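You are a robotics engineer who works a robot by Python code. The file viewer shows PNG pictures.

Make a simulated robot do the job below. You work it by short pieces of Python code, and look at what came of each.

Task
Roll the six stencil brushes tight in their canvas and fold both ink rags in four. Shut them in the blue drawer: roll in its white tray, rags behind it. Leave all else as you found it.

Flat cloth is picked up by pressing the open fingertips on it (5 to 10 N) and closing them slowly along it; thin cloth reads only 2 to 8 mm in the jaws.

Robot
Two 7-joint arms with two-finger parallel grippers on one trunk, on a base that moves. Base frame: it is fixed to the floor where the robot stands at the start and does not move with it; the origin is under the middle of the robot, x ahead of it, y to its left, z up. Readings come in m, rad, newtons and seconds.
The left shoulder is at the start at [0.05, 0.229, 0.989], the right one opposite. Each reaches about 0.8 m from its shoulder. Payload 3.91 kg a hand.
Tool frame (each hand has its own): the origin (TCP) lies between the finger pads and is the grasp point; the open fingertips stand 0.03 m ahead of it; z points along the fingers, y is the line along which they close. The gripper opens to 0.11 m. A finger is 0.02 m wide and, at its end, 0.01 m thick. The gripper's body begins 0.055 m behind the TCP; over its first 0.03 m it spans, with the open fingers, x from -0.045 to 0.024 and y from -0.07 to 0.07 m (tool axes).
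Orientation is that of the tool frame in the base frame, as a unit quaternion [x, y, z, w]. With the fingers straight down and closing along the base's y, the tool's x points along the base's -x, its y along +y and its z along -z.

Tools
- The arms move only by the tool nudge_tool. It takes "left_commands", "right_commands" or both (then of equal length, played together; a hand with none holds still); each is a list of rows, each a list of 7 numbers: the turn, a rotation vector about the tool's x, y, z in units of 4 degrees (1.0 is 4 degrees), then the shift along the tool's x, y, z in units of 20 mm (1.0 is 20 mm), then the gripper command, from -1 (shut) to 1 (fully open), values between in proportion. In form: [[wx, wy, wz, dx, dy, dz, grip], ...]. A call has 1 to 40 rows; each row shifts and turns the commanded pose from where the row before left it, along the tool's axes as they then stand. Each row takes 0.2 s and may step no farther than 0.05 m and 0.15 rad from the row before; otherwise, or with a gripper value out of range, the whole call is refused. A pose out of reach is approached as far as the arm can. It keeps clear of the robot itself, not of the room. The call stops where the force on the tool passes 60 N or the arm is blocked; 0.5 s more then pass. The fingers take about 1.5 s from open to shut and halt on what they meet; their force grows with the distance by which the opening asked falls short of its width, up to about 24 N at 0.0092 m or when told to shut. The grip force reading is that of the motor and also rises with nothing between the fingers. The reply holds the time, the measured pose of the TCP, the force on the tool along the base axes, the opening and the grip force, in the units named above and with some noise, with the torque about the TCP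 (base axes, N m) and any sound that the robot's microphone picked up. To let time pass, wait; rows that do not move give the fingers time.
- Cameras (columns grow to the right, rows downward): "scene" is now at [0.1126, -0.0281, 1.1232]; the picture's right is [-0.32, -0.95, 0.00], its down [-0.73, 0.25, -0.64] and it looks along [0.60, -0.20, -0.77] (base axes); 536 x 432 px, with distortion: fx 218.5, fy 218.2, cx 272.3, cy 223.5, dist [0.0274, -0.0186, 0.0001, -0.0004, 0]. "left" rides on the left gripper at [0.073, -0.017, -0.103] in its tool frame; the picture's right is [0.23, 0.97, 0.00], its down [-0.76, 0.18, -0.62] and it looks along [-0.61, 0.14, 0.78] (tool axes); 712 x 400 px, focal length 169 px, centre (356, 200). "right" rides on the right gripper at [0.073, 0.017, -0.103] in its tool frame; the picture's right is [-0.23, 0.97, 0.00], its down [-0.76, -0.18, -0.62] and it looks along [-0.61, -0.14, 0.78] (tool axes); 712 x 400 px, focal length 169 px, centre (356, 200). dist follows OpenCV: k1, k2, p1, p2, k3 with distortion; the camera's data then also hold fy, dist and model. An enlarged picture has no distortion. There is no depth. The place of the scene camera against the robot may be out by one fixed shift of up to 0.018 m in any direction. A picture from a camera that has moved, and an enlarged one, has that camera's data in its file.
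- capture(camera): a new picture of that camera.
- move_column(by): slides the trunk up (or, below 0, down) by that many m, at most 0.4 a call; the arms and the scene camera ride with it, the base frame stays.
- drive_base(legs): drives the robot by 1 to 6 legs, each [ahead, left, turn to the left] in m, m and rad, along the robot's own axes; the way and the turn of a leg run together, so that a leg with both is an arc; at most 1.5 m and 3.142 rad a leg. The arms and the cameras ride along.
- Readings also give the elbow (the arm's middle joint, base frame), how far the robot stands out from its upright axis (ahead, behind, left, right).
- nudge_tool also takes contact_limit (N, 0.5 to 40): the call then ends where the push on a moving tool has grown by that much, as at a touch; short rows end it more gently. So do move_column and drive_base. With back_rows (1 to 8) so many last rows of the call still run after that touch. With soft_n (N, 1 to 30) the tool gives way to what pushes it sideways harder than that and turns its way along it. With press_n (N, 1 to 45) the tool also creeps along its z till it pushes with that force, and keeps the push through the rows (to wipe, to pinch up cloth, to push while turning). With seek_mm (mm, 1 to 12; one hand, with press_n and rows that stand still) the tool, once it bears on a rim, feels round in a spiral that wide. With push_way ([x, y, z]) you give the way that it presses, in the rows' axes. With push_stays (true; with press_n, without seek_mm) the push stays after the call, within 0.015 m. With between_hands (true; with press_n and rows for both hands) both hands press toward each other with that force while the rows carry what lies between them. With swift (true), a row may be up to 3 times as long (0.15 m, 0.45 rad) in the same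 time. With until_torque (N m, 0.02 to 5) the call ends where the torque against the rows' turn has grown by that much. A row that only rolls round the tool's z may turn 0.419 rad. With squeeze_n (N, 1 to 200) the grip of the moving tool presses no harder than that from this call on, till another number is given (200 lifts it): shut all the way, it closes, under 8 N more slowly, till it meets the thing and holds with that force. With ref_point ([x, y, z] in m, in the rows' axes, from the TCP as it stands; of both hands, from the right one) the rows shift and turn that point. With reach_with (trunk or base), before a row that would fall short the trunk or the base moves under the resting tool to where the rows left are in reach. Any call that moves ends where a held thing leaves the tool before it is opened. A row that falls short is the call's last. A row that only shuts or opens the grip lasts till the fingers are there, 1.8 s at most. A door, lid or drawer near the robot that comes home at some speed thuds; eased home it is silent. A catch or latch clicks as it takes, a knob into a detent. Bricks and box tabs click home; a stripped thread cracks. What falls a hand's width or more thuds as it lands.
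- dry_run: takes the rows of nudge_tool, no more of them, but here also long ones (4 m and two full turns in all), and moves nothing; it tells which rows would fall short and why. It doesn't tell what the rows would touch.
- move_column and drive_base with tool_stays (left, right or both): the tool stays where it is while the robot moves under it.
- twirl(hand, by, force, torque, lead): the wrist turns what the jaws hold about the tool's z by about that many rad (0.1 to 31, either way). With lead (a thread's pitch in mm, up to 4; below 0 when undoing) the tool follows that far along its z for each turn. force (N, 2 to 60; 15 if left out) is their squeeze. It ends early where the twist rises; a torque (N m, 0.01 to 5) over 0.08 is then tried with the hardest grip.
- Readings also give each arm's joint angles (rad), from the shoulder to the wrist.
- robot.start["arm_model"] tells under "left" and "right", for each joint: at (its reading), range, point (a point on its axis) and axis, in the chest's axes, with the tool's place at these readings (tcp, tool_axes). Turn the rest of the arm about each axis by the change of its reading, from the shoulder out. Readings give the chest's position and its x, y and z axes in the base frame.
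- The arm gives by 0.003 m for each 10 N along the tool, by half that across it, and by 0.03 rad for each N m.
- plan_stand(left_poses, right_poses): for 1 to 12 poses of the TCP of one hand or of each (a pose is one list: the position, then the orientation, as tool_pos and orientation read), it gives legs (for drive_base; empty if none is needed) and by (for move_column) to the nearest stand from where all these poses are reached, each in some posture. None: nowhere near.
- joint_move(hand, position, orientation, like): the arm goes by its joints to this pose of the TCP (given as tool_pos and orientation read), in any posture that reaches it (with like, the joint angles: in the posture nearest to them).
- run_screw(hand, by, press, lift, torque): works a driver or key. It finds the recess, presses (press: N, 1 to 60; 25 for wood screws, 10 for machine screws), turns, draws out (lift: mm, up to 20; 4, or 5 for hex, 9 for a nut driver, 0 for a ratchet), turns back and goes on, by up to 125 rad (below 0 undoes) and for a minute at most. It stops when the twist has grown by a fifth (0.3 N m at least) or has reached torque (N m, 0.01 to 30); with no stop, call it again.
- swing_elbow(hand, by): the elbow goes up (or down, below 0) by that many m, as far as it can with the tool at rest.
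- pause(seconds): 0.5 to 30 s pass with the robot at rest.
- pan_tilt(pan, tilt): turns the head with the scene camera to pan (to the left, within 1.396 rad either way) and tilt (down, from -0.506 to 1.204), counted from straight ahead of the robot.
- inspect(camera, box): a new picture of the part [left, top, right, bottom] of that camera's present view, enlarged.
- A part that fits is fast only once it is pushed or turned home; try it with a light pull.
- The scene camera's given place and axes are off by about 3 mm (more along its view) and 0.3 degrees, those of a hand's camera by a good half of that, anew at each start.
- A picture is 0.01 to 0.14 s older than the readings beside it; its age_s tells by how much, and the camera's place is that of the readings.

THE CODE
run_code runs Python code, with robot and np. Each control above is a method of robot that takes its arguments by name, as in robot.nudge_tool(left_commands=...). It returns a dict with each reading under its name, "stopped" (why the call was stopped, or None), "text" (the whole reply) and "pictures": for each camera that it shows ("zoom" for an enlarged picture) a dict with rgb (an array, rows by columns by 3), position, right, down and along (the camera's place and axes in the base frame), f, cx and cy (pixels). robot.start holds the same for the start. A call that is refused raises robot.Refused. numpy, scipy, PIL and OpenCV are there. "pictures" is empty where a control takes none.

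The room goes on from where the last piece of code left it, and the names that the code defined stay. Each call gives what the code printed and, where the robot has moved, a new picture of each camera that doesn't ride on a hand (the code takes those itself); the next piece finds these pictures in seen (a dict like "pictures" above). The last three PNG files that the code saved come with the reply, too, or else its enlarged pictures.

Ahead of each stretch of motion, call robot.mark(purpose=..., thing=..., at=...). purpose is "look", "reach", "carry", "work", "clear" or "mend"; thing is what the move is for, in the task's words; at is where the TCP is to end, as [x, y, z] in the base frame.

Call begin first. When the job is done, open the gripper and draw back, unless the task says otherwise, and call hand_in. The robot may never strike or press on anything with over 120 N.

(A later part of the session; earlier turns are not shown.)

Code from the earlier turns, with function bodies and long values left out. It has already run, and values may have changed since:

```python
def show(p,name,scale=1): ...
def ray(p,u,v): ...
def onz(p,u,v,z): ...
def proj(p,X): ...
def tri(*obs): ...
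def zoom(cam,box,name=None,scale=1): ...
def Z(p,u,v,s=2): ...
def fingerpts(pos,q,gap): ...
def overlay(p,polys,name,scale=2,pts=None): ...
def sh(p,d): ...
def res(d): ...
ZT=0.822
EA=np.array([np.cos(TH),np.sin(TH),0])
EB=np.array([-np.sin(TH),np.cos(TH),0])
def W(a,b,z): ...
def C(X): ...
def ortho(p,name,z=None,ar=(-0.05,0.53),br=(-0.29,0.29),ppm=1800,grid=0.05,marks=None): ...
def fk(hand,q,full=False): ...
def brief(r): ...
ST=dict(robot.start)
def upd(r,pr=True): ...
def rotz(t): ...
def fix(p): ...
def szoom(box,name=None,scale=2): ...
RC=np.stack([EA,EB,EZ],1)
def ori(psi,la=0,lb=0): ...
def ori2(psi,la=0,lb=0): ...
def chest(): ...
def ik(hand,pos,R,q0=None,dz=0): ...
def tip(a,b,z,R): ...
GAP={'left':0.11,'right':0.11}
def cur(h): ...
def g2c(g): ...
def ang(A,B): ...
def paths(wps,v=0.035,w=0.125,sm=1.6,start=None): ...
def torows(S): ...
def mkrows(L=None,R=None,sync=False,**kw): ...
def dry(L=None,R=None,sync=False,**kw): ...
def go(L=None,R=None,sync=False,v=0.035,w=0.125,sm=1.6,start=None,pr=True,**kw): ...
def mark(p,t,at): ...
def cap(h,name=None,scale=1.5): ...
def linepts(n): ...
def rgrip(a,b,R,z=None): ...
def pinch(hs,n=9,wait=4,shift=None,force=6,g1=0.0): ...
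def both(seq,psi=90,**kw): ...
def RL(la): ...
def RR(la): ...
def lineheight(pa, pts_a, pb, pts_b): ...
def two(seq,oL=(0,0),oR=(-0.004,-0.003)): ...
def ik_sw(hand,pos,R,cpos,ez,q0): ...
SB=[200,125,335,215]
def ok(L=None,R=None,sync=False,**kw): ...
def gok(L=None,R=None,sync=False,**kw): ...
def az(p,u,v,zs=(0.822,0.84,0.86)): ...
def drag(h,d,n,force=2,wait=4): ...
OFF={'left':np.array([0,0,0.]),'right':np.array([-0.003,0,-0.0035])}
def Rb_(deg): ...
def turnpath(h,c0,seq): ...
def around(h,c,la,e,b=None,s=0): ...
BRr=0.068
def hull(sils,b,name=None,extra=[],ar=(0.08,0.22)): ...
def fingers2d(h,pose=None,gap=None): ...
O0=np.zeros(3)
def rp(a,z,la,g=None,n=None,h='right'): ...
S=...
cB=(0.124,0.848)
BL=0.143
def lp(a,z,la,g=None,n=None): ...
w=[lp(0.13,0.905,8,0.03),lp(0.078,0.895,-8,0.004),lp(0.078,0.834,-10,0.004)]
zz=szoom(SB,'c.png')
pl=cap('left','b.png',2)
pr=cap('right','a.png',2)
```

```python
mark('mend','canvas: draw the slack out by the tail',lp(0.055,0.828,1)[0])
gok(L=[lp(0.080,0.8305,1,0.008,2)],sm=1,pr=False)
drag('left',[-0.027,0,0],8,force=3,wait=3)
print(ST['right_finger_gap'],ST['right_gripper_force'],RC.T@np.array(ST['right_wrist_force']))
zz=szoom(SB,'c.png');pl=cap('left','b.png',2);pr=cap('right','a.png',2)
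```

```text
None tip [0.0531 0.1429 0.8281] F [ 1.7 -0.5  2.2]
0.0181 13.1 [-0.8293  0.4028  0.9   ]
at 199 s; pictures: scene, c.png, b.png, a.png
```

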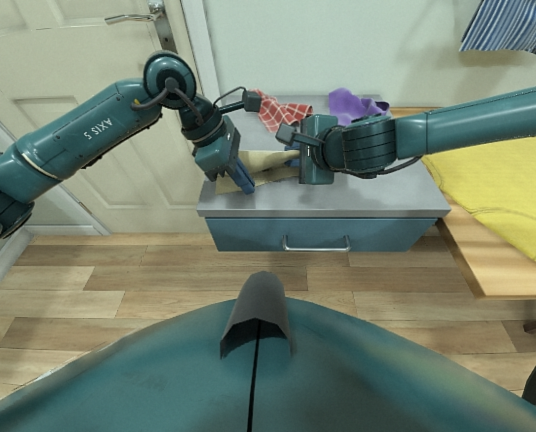

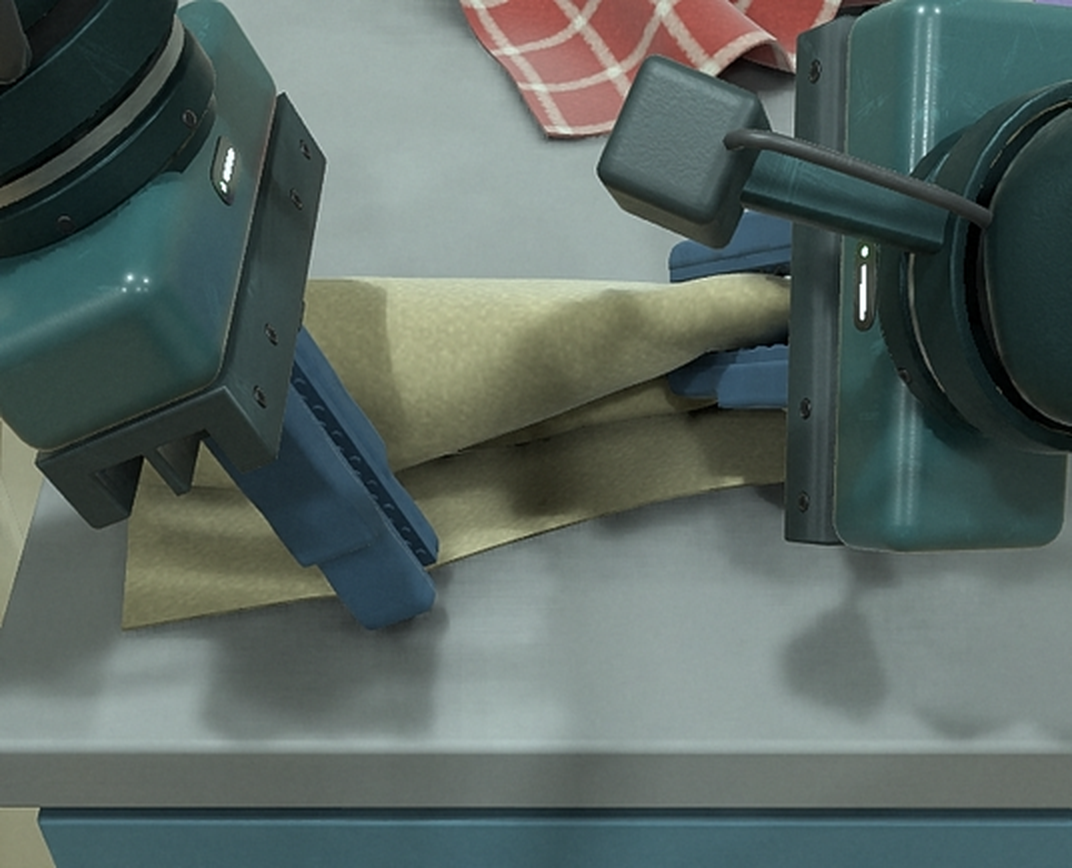

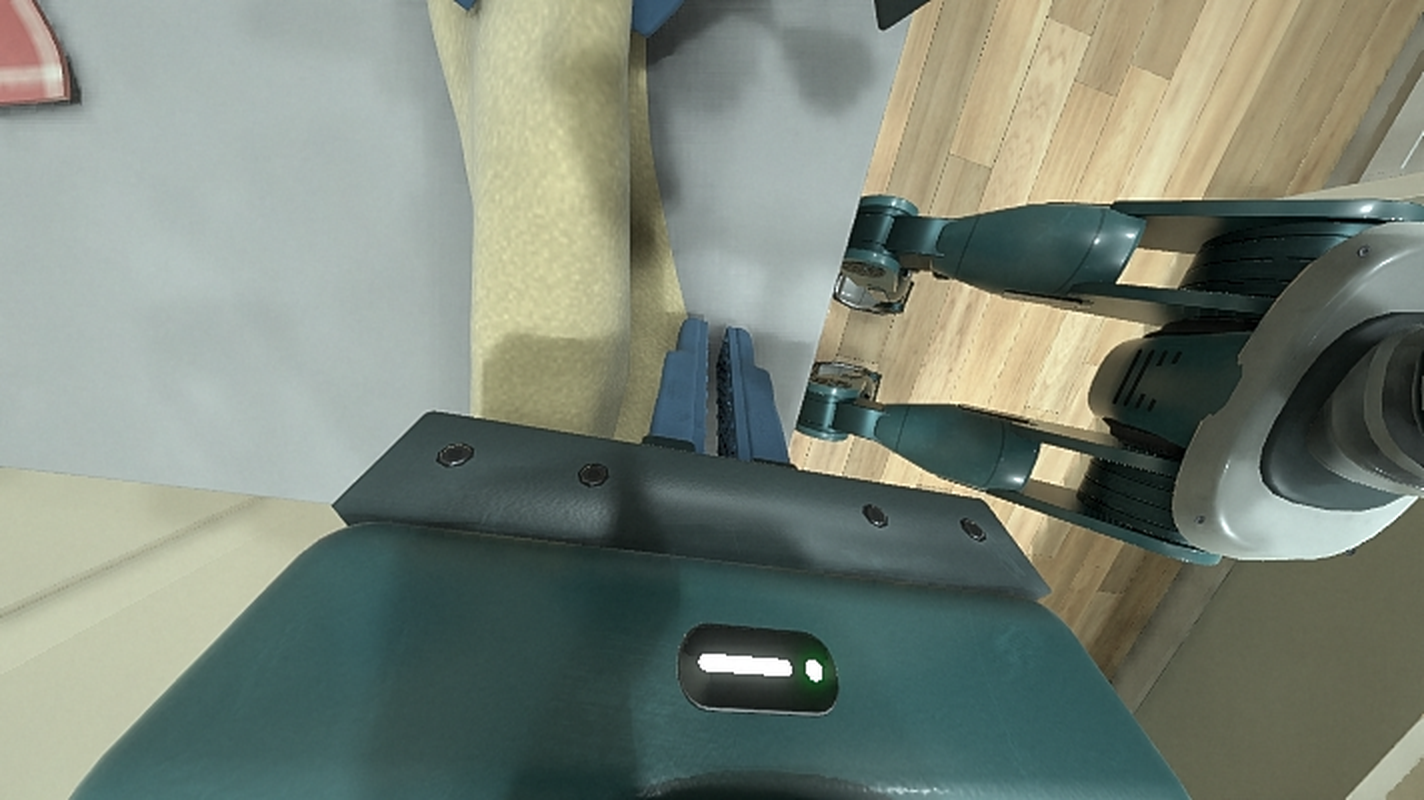

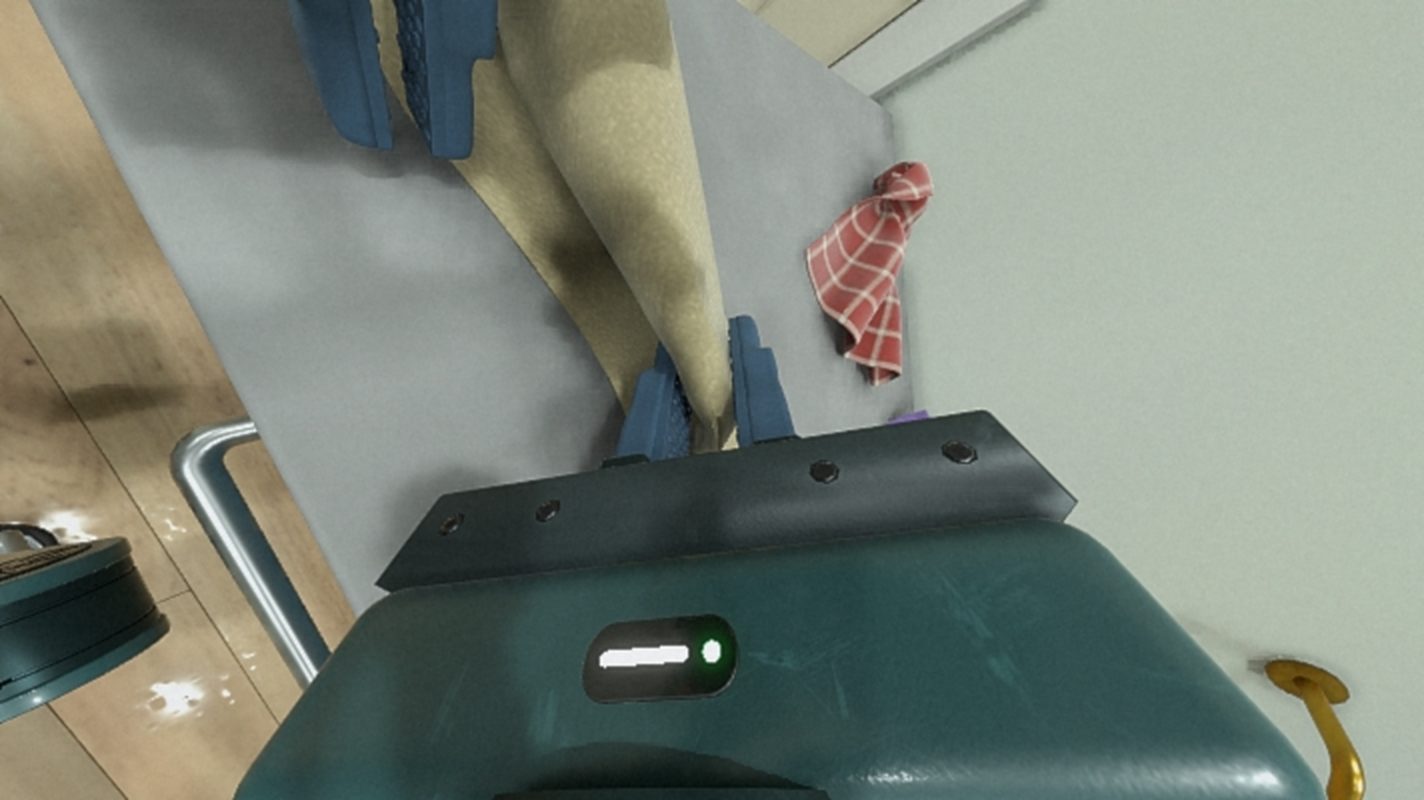

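```python
print(ST.keys())
for h in ['left','right']:
    p,R=cur(h)[:2]
    print(h,C(p),C(p+R[:,2]*0.03))
p=szoom(SB,'s.png')
cap('left','l.png',2);cap('right','r.png',2)
```

```text
dict_keys(['stopped', 'text', 'time_s', 'left_tool_pos', 'left_orientation', 'left_wrist_force', 'left_torque', 'left_finger_gap', 'left_gripper_force', 'left_joint angles', 'left_elbow', 'right_tool_pos', 'right_orientation', 'right_wrist_force', 'right_torque', 'right_finger_gap', 'right_gripper_force', 'right_joint angles', 'right_elbow', 'trunk travel left (down, up)', 'robot x, y, heading', 'stands out', 'chest position', 'chest axes', 'head pan, tilt', 'pictures', 'arm_model', "left joints allow a turn about the tool's z of", "right joints allow a turn about the tool's z of", 'stopped in row 10 (right hand)', 'stopped in row 8 (left hand)', 'left_mean force', 'right_mean force', 'stopped in row 7 (right hand)', 'stopped in row 13 (right hand)', 'right hand out of reach, approached as far as the arm can', 'stopped in row 6 (left hand)'])
left [0.0534 0.1555 0.8553] [0.0531 0.1429 0.8281]
right [0.1088 0.0548 0.865 ] [0.1295 0.0677 0.8475]
at 204 s; pictures: s.png, l.png, r.png
```

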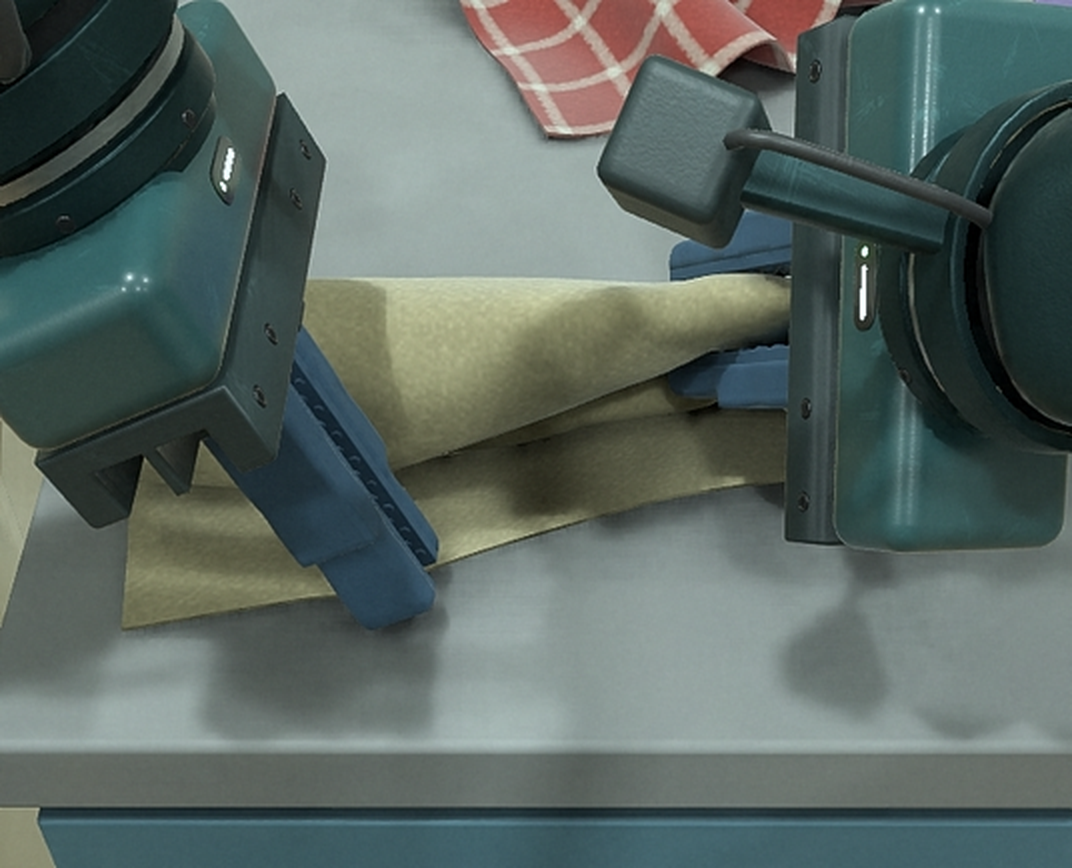

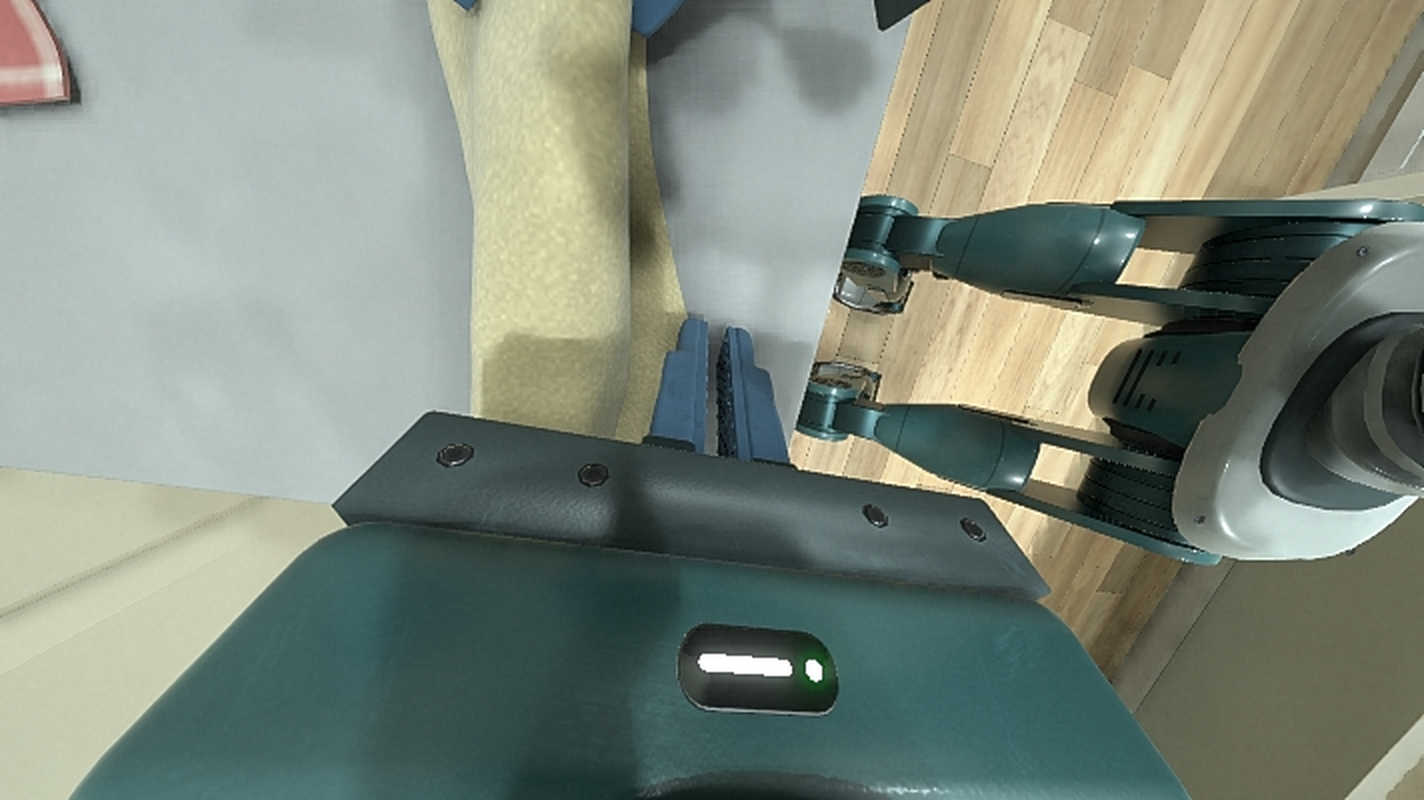

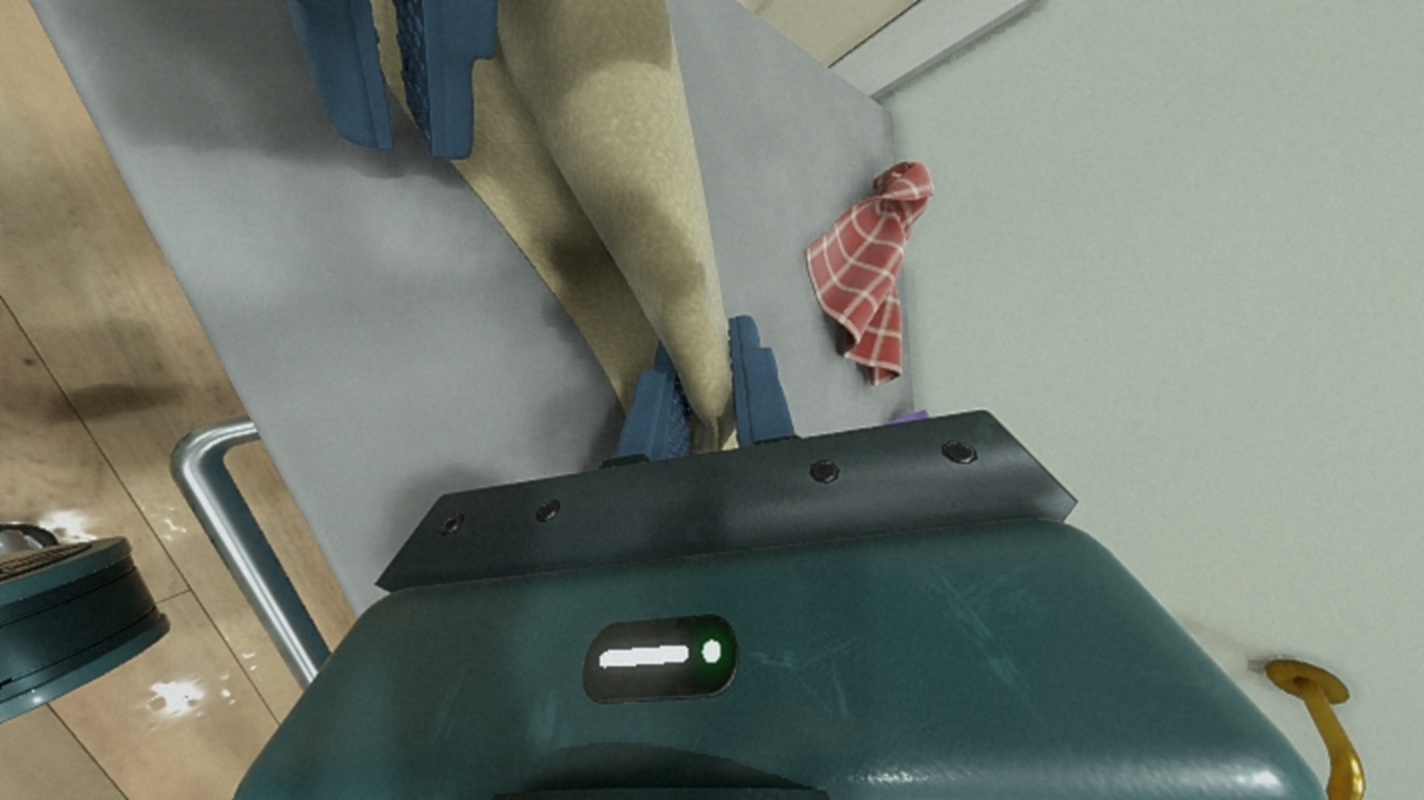

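```python
p=robot.capture(camera='scene')['pictures']['scene']
from PIL import Image
Image.fromarray(p['rgb']).resize((1072,864),Image.LANCZOS).save('s.png')
zoom('left',[190,0,400,220],'l.png',2)
zoom('right',[200,0,400,230],'r.png',2)
print(ST['left_mean force'],ST['right_mean force'],GAP)
print(BL,BRr,OFF)
import dis
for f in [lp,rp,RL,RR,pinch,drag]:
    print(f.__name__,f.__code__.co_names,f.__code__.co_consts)
```

```text
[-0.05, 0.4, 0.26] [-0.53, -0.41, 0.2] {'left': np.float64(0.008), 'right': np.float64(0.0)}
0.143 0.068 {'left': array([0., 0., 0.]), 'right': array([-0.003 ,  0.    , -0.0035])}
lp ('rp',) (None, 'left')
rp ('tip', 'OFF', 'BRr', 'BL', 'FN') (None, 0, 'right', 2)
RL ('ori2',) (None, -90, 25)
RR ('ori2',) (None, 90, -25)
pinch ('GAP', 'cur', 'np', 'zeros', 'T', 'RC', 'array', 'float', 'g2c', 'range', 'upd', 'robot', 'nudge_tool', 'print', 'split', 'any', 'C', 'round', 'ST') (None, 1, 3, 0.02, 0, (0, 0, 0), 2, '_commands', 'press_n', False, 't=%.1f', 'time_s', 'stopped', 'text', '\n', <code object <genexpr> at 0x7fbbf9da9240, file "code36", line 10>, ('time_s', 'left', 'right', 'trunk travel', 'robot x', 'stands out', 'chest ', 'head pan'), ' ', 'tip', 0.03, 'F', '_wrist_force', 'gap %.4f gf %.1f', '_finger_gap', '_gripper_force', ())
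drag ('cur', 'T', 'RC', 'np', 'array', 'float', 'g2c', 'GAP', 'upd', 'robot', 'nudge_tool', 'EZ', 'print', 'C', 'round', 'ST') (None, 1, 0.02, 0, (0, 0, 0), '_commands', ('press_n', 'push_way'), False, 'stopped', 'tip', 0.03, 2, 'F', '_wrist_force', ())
at 204 s; pictures: s.png, l.png, r.png
```

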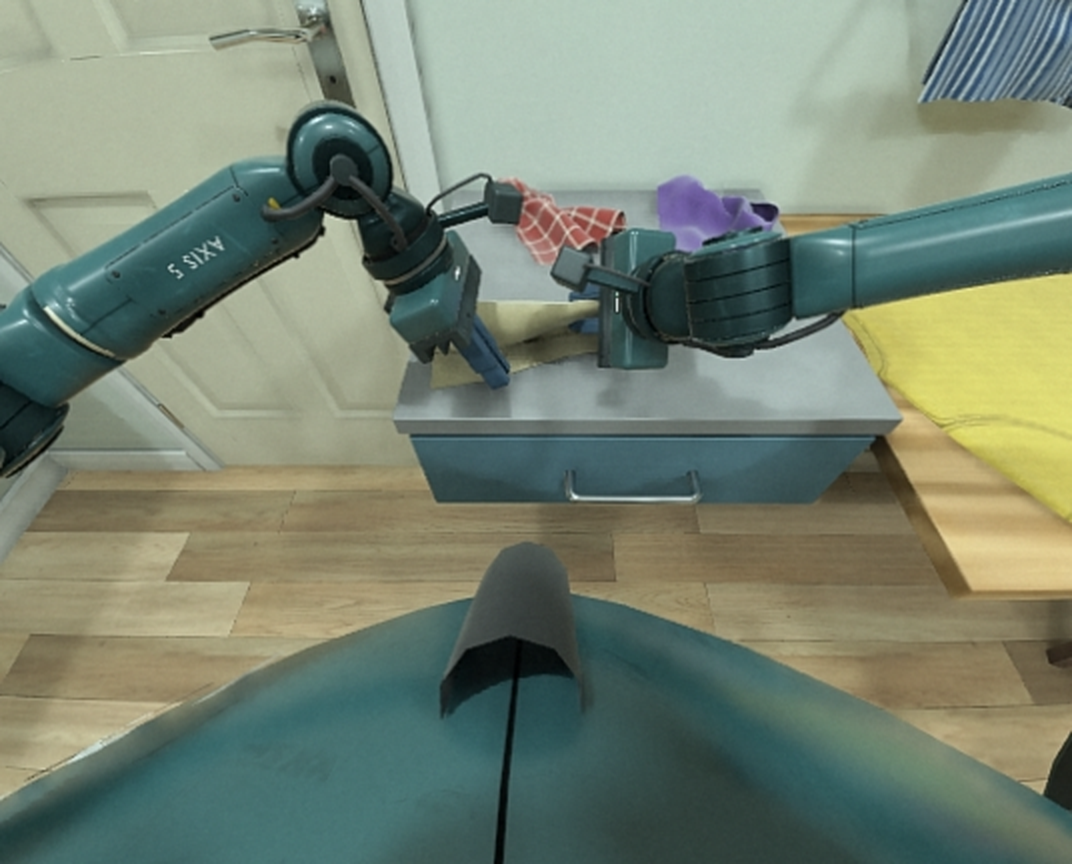

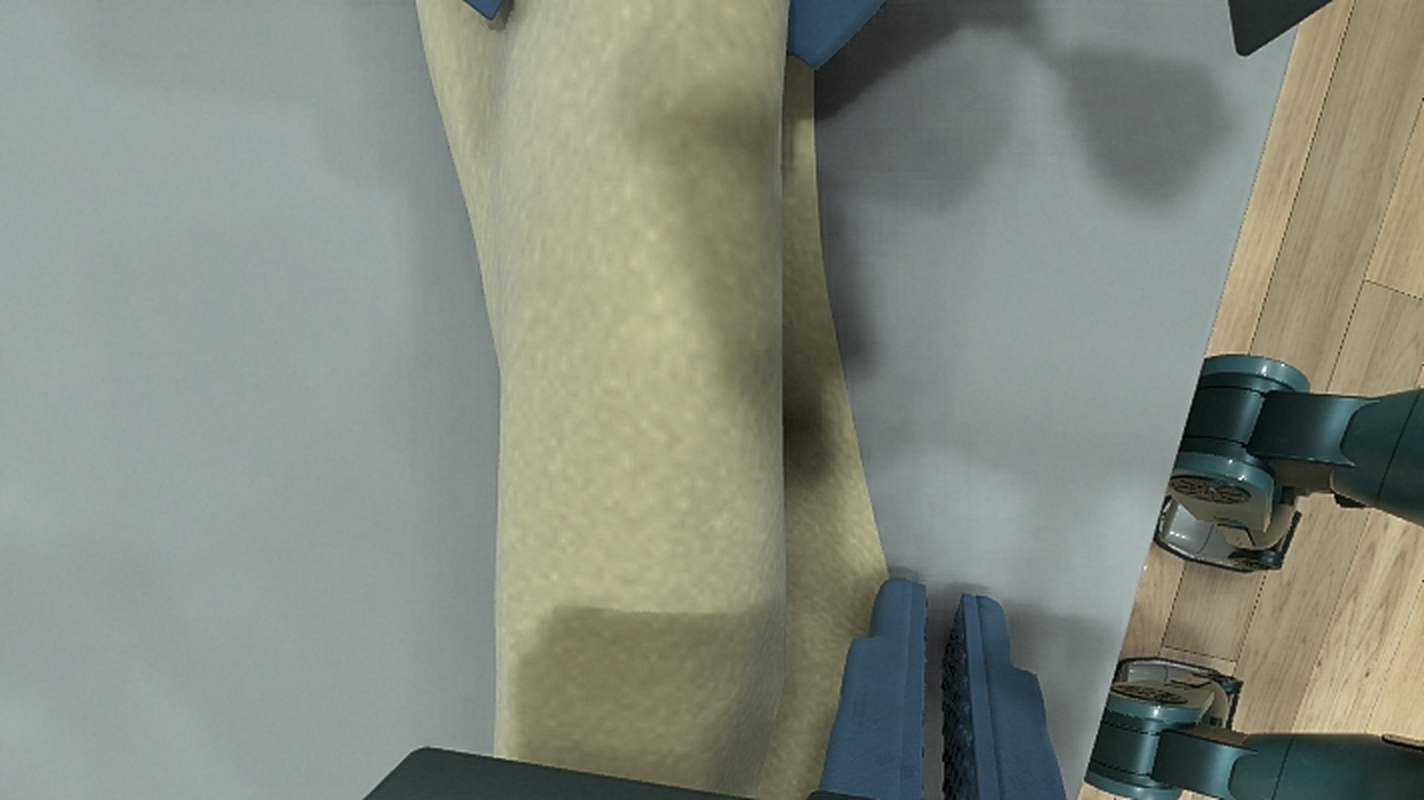

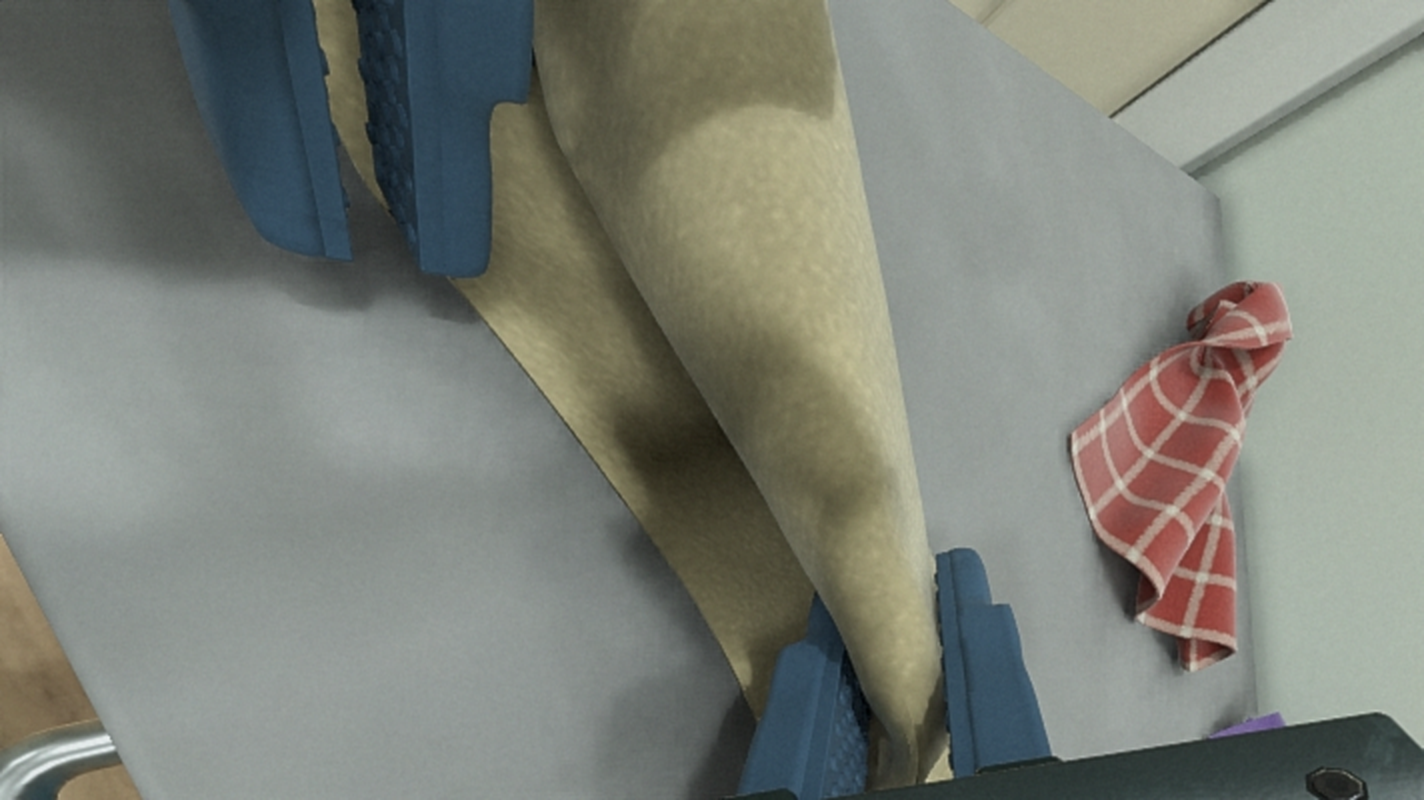

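```python
mark('work','canvas: pin the tail to tighten the roll',tip(0.072,0.143,0.830,RL(-10)))
gok(L=[lp(0.055,0.834,-2,None,2),lp(0.072,0.834,-10,None,3),lp(0.072,0.8312,-10,None,1)])
drag('left',[0,0,0],1,4,4)
p,R=cur('right')[:2]
print(C(p),R.T@RC)
mark('clear','canvas: let go of the roll',tip(0.075,0.068,0.845,RR(-25)))
gok(R=[(p,R,0.030,3),(p-R[:,2]*0.03-EA*0.008,R,0.030,4),rp(0.075,0.848,-25,0.008,6)])
szoom(SB,'s.png');cap('left','l.png',2);cap('right','r.png',2)
```

```text
rows 8 t=205.4 stop None
  l tip [0.0718 0.1431 0.83  ] err [ 0.   0.2 -1.2] 0.5deg F [-0.5 -0.   0.5] gap 0.0065 gf 0.1 q [ 1.23  0.61 -1.11  1.88 -1.74  1.42 -0.44]
   ["left joints allow a turn about the tool's z of: [2.443, -3.491]"]
None tip [0.0717 0.1431 0.8297] F [-0.5  0.1  4.1]
[0.1088 0.0547 0.8649] [[-0.3244  0.9043  0.2774]
 [ 0.6448 -0.0031  0.7643]
 [ 0.6921  0.4268 -0.5821]]
rows 15 t=210.1 stop None
  r tip [0.0721 0.0685 0.8441] err [ 0.   0.7 -0.3] 0.2deg F [-0.1 -0.   0.2] gap 0.0082 gf 0.0 q [ 2.05  0.6  -2.09  2.07 -1.75  0.7  -0.09]
   ["right joints allow a turn about the tool's z of: [3.142, -2.967]"]
at 210 s; pictures: scene, s.png, l.png, r.png
```

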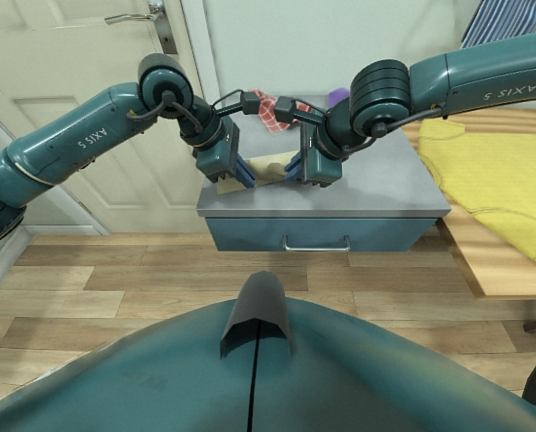

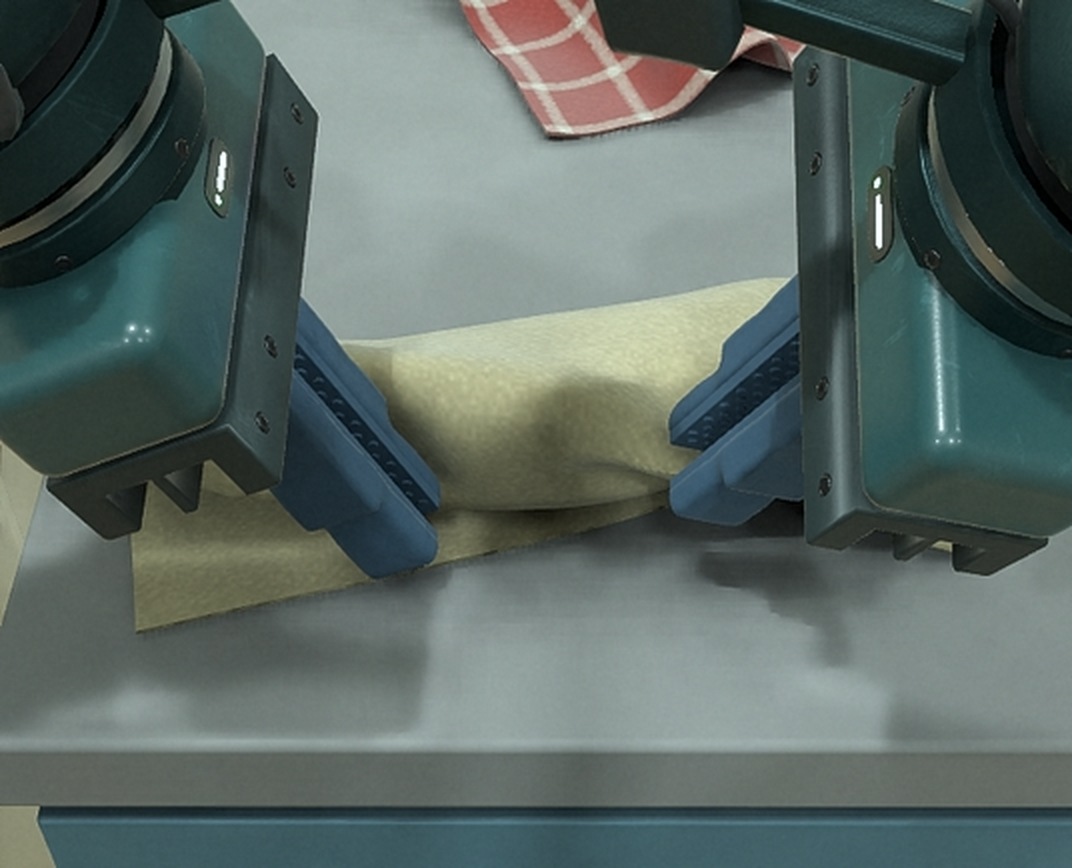

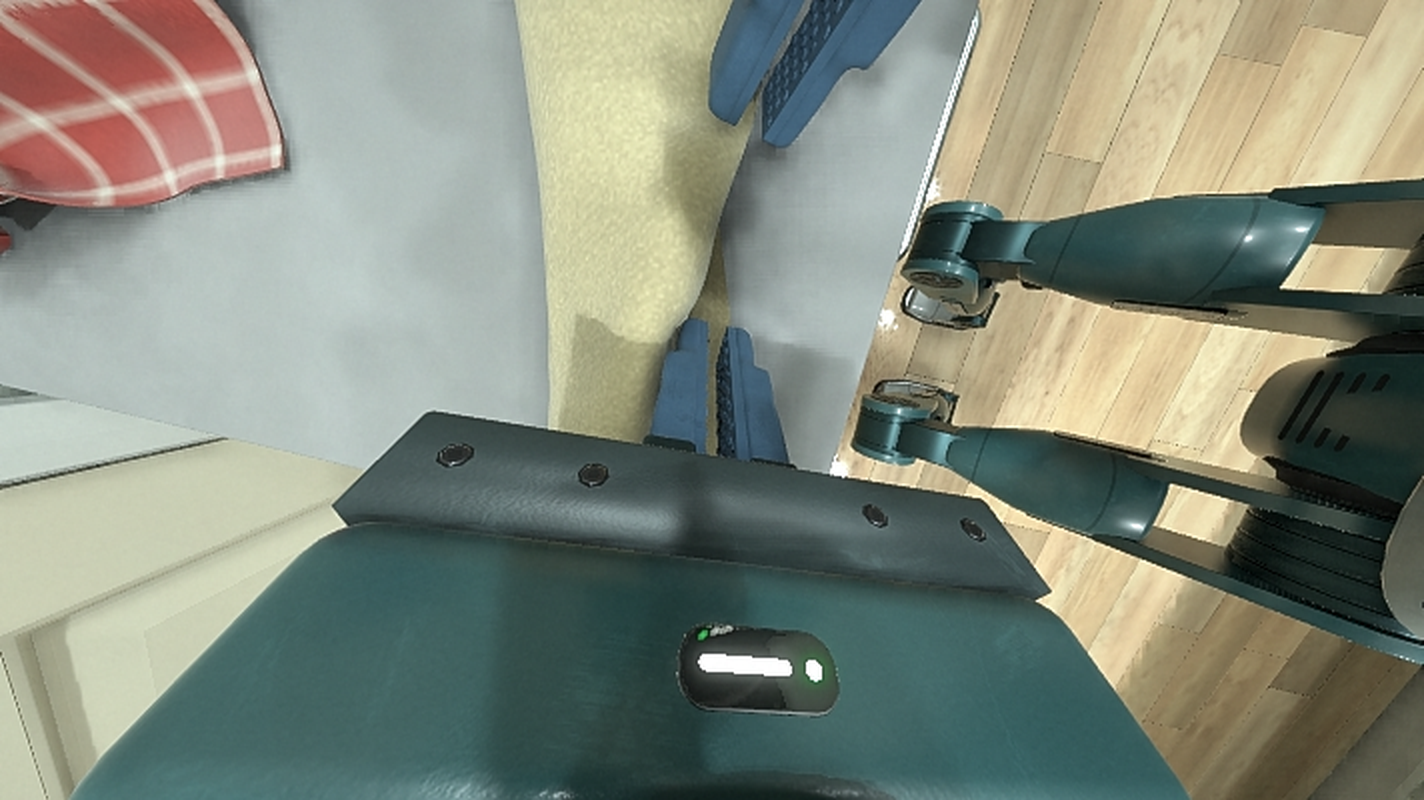

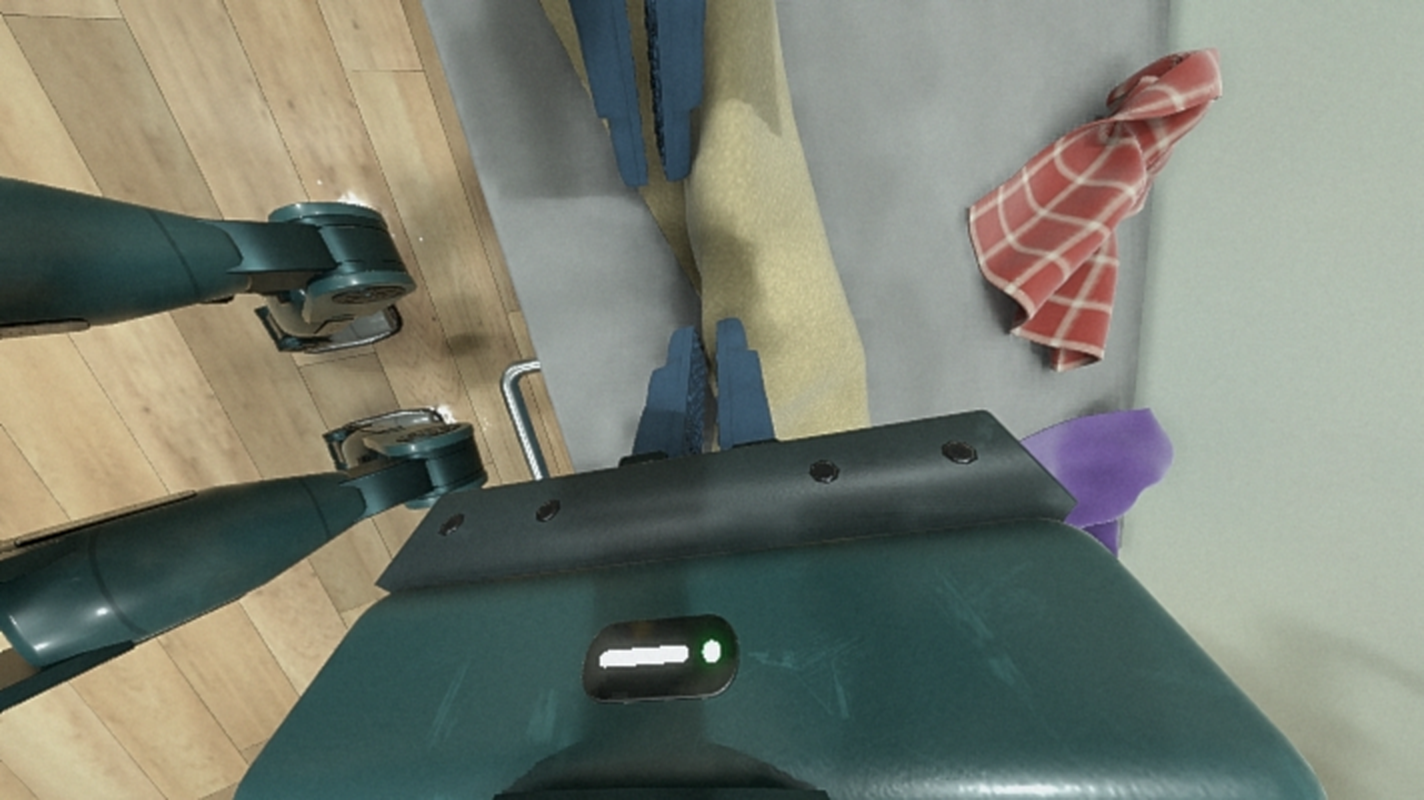

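```python
p=szoom(SB)
for uv in [(940,545),(670,492),(550,510),(440,568),(135,630),(780,278),(350,342)]:
    print(uv,Z(p,*uv).round(3) if hasattr(Z(p,*uv),'round') else Z(p,*uv))
```

```text
136, 110],
        ...,
        [ 70, 101, 109],
        [ 72, 104, 111],
        [ 70, 103, 109]]], shape=(434, 536, 3), dtype=uint8)}, 469.75, 272.25)
(670, 492) ({'position': array([0.2286, 0.0426, 1.1445]), 'right': array([-0.397 , -0.9178,  0.    ]), 'down': array([-0.7356,  0.3182, -0.5981]), 'along': array([ 0.549 , -0.2374, -0.8014]), 'f': 870.0, 'cx': 286.9, 'cy': 429.2, 'age_s': 0.054, 'rgb': array([[[ 22,  40,  38],
        [ 25,  41,  40],
        [ 22,  39,  37],
        ...,
        [ 43,  65,  62],
        [ 43,  67,  64],
        [ 43,  64,  63]],

       [[ 23,  41,  40],
        [ 25,  40,  40],
        [ 25,  40,  39],
        ...,
        [ 40,  61,  58],
        [ 43,  64,  62],
        [ 42,  64,  62]],

       [[ 24,  42,  41],
        [ 26,  42,  41],
        [ 23,  38,  38],
        ...,
        [ 39,  61,  59],
        [ 43,  65,  63],
        [ 42,  64,  61]],

       ...,

       [[134, 136, 109],
        [135, 136, 111],
        [136, 138, 113],
        ...,
        [ 72, 102, 109],
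        [ 74, 105, 112],
        [ 72, 103, 110]],

       [[134, 135, 108],
        [136, 137, 111],
        [136, 139, 113],
        ...,
        [ 71, 101, 108],
        [ 70, 102, 110],
        [ 70, 102, 109]],

       [[132, 134, 107],
        [132, 134, 108],
        [134, 136, 110],
        ...,
        [ 70, 101, 109],
        [ 72, 104, 111],
        [ 70, 103, 109]]], shape=(434, 536, 3), dtype=uint8)}, 334.75, 245.75)
(550, 510) ({'position': array([0.2286, 0.0426, 1.1445]), 'right': array([-0.397 , -0.9178,  0.    ]), 'down': array([-0.7356,  0.3182, -0.5981]), 'along': array([ 0.549 , -0.2374, -0.8014]), 'f': 870.0, 'cx': 286.9, 'cy': 429.2, 'age_s': 0.054, 'rgb': array([[[ 22,  40,  38],
        [ 25,  41,  40],
        [ 22,  39,  37],
        ...,
        [ 43,  65,  62],
        [ 43,  67,  64],
        [ 43,  64,  63]],

       [[ 23,  41,  40],
        [ 25,  40,  40],
        [ 25,  40,  39],
        ...,
        [ 40,  61,  58],
        [ 43,  64,  62],
        [ 42,  64,  62]],

       [[ 24,  42,  41],
        [ 26,  42,  41],
        [ 23,  38,  38],
        ...,
        [ 39,  61,  59],
        [ 43,  65,  63],
        [ 42,  64,  61]],

       ...,

       [[134, 136, 109],
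        [135, 136, 111],
        [136, 138, 113],
        ...,
        [ 72, 102, 109],
        [ 74, 105, 112],
        [ 72, 103, 110]],

       [[134, 135, 108],
        [136, 137, 111],
        [136, 139, 113],
        ...,
        [ 71, 101, 108],
        [ 70, 102, 110],
        [ 70, 102, 109]],

       [[132, 134, 107],
        [132, 134, 108],
        [134, 136, 110],
        ...,
        [ 70, 101, 109],
        [ 72, 104, 111],
        [ 70, 103, 109]]], shape=(434, 536, 3), dtype=uint8)}, 274.75, 254.75)
(440, 568) ({'position': array([0.2286, 0.0426, 1.1445]), 'right': array([-0.397 , -0.9178,  0.    ]), 'down': array([-0.7356,  0.3182, -0.5981]), 'along': array([ 0.549 , -0.2374, -0.8014]), 'f': 870.0, 'cx': 286.9, 'cy': 429.2, 'age_s': 0.054, 'rgb': array([[[ 22,  40,  38],
        [ 25,  41,  40],
        [ 22,  39,  37],
        ...,
        [ 43,  65,  62],
        [ 43,  67,  64],
        [ 43,  64,  63]],

       [[ 23,  41,  40],
        [ 25,  40,  40],
        [ 25,  40,  39],
        ...,
        [ 40,  61,  58],
        [ 43,  64,  62],
        [ 42,  64,  62]],

       [[ 24,  42,  41],
        [ 26,  42,  41],
        [ 23,  38,  38],
        ...,
        [ 39,  61,  59],
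        [ 43,  65,  63],
        [ 42,  64,  61]],

       ...,

       [[134, 136, 109],
        [135, 136, 111],
        [136, 138, 113],
        ...,
        [ 72, 102, 109],
        [ 74, 105, 112],
        [ 72, 103, 110]],

       [[134, 135, 108],
        [136, 137, 111],
        [136, 139, 113],
        ...,
        [ 71, 101, 108],
        [ 70, 102, 110],
        [ 70, 102, 109]],

       [[132, 134, 107],
        [132, 134, 108],
        [134, 136, 110],
        ...,
        [ 70, 101, 109],
        [ 72, 104, 111],
        [ 70, 103, 109]]], shape=(434, 536, 3), dtype=uint8)}, 219.75, 283.75)
(135, 630) ({'position': array([0.2286, 0.0426, 1.1445]), 'right': array([-0.397 , -0.9178,  0.    ]), 'down': array([-0.7356,  0.3182, -0.5981]), 'along': array([ 0.549 , -0.2374, -0.8014]), 'f': 870.0, 'cx': 286.9, 'cy': 429.2, 'age_s': 0.054, 'rgb': array([[[ 22,  40,  38],
        [ 25,  41,  40],
        [ 22,  39,  37],
        ...,
        [ 43,  65,  62],
        [ 43,  67,  64],
        [ 43,  64,  63]],

       [[ 23,  41,  40],
        [ 25,  40,  40],
        [ 25,  40,  39],
        ...,
        [ 40,  61,  58],
        [ 43,  64,  62],
        [ 42,  64,  62]],

       [[ 24,  42,  41],
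        [ 26,  42,  41],
        [ 23,  38,  38],
        ...,
        [ 39,  61,  59],
        [ 43,  65,  63],
        [ 42,  64,  61]],

       ...,

       [[134, 136, 109],
        [135, 136, 111],
        [136, 138, 113],
        ...,
        [ 72, 102, 109],
        [ 74, 105, 112],
        [ 72, 103, 110]],

       [[134, 135, 108],
        [136, 137, 111],
        [136, 139, 113],
        ...,
        [ 71, 101, 108],
        [ 70, 102, 110],
        [ 70, 102, 109]],

       [[132, 134, 107],
        [132, 134, 108],
        [134, 136, 110],
        ...,
        [ 70, 101, 109],
        [ 72, 104, 111],
        [ 70, 103, 109]]], shape=(434, 536, 3), dtype=uint8)}, 67.25, 314.75)
(780, 278) ({'position': array([0.2286, 0.0426, 1.1445]), 'right': array([-0.397 , -0.9178,  0.    ]), 'down': array([-0.7356,  0.3182, -0.5981]), 'along': array([ 0.549 , -0.2374, -0.8014]), 'f': 870.0, 'cx': 286.9, 'cy': 429.2, 'age_s': 0.054, 'rgb': array([[[ 22,  40,  38],
        [ 25,  41,  40],
        [ 22,  39,  37],
        ...,
        [ 43,  65,  62],
        [ 43,  67,  64],
        [ 43,  64,  63]],

       [[ 23,  41,  40],
        [ 25,  40,  40],
        [ 25,  40,  39],
        ...,
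        [ 40,  61,  58],
        [ 43,  64,  62],
        [ 42,  64,  62]],

       [[ 24,  42,  41],
        [ 26,  42,  41],
        [ 23,  38,  38],
        ...,
        [ 39,  61,  59],
        [ 43,  65,  63],
        [ 42,  64,  61]],

       ...,

       [[134, 136, 109],
        [135, 136, 111],
        [136, 138, 113],
        ...,
        [ 72, 102, 109],
        [ 74, 105, 112],
        [ 72, 103, 110]],

       [[134, 135, 108],
        [136, 137, 111],
        [136, 139, 113],
        ...,
        [ 71, 101, 108],
        [ 70, 102, 110],
        [ 70, 102, 109]],

       [[132, 134, 107],
        [132, 134, 108],
        [134, 136, 110],
        ...,
        [ 70, 101, 109],
        [ 72, 104, 111],
        [ 70, 103, 109]]], shape=(434, 536, 3), dtype=uint8)}, 389.75, 138.75)
(350, 342) ({'position': array([0.2286, 0.0426, 1.1445]), 'right': array([-0.397 , -0.9178,  0.    ]), 'down': array([-0.7356,  0.3182, -0.5981]), 'along': array([ 0.549 , -0.2374, -0.8014]), 'f': 870.0, 'cx': 286.9, 'cy': 429.2, 'age_s': 0.054, 'rgb': array([[[ 22,  40,  38],
        [ 25,  41,  40],
        [ 22,  39,  37],
        ...,
        [ 43,  65,  62],
        [ 43,  67,  64],
        [ 43,  64,  63]],

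       [[ 23,  41,  40],
        [ 25,  40,  40],
        [ 25,  40,  39],
        ...,
        [ 40,  61,  58],
        [ 43,  64,  62],
        [ 42,  64,  62]],

       [[ 24,  42,  41],
        [ 26,  42,  41],
        [ 23,  38,  38],
        ...,
        [ 39,  61,  59],
        [ 43,  65,  63],
        [ 42,  64,  61]],

       ...,

       [[134, 136, 109],
        [135, 136, 111],
        [136, 138, 113],
        ...,
        [ 72, 102, 109],
        [ 74, 105, 112],
        [ 72, 103, 110]],

       [[134, 135, 108],
        [136, 137, 111],
        [136, 139, 113],
        ...,
        [ 71, 101, 108],
        [ 70, 102, 110],
        [ 70, 102, 109]],

       [[132, 134, 107],
        [132, 134, 108],
        [134, 136, 110],
        ...,
        [ 70, 101, 109],
        [ 72, 104, 111],
        [ 70, 103, 109]]], shape=(434, 536, 3), dtype=uint8)}, 174.75, 170.75)
at 210 s; pictures: 309_zoom.png
```

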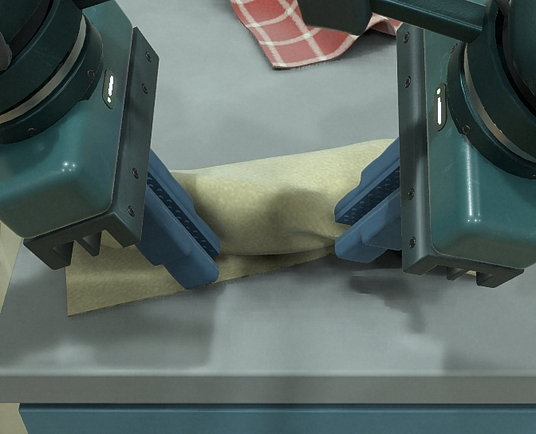

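```python
def PZ(p,u,v,z=ZT,s=2):
    return C(onz(*Z(p,u,v,s),z))
for uv,z in [((940,545),0.825),((670,492),0.824),((550,510),0.828),((440,560),0.824),((135,630),0.824),((780,278),0.838),((350,342),0.845)]:
    print(uv,PZ(p,*uv,z).round(3))
```

```text
(940, 545) [0.069 0.001 0.825]
(670, 492) [0.09  0.071 0.824]
(550, 510) [0.079 0.104 0.828]
(440, 560) [0.064 0.133 0.824]
(135, 630) [0.038 0.209 0.824]
(780, 278) [0.167 0.037 0.838]
(350, 342) [0.128 0.159 0.845]
at 210 s; pictures: none, as the robot has not moved
```

```python
mark('work','canvas: push the bundle back tight into its loop',tip(0.087,0.143,0.833,RL(-10)))
gok(R=[rp(0.060,0.838,-15,None,2),rp(0.060,0.8335,-12,None,2)])
def spread(h,g1,n):
    # open with the near finger fixed
    p,R=cur(h)[:2]
    y=R[:,1]*np.sign(R[:,1]@EA)
    return (p+y*(g1-GAP[h])/2,R,g1,n)
gok(L=[spread('left',0.036,7)])
szoom(SB,'s.png');cap('left','l.png',2);cap('right','r.png',2)
```

```text
rows 6 t=211.5 stop None
  r tip [0.0565 0.0679 0.8302] err [-0.5 -0.1  0.2] 0.1deg F [0.1 0.  0.5] gap 0.0082 gf 0.1 q [ 1.98  0.61 -2.03  1.97 -1.4   0.77 -0.33]
   ["right joints allow a turn about the tool's z of: [3.84, -2.618]"]
rows 9 t=213.8 stop None
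  l tip [0.0853 0.1431 0.8322] err [-0.2  0.1  0.1] 0.2deg F [-1.3  0.7  3.7] gap 0.0351 gf 0.0 q [ 1.24  0.59 -1.11  1.82 -1.74  1.42 -0.47]
   ["left joints allow a turn about the tool's z of: [2.443, -3.491]"]
at 214 s; pictures: scene, s.png, l.png, r.png
```

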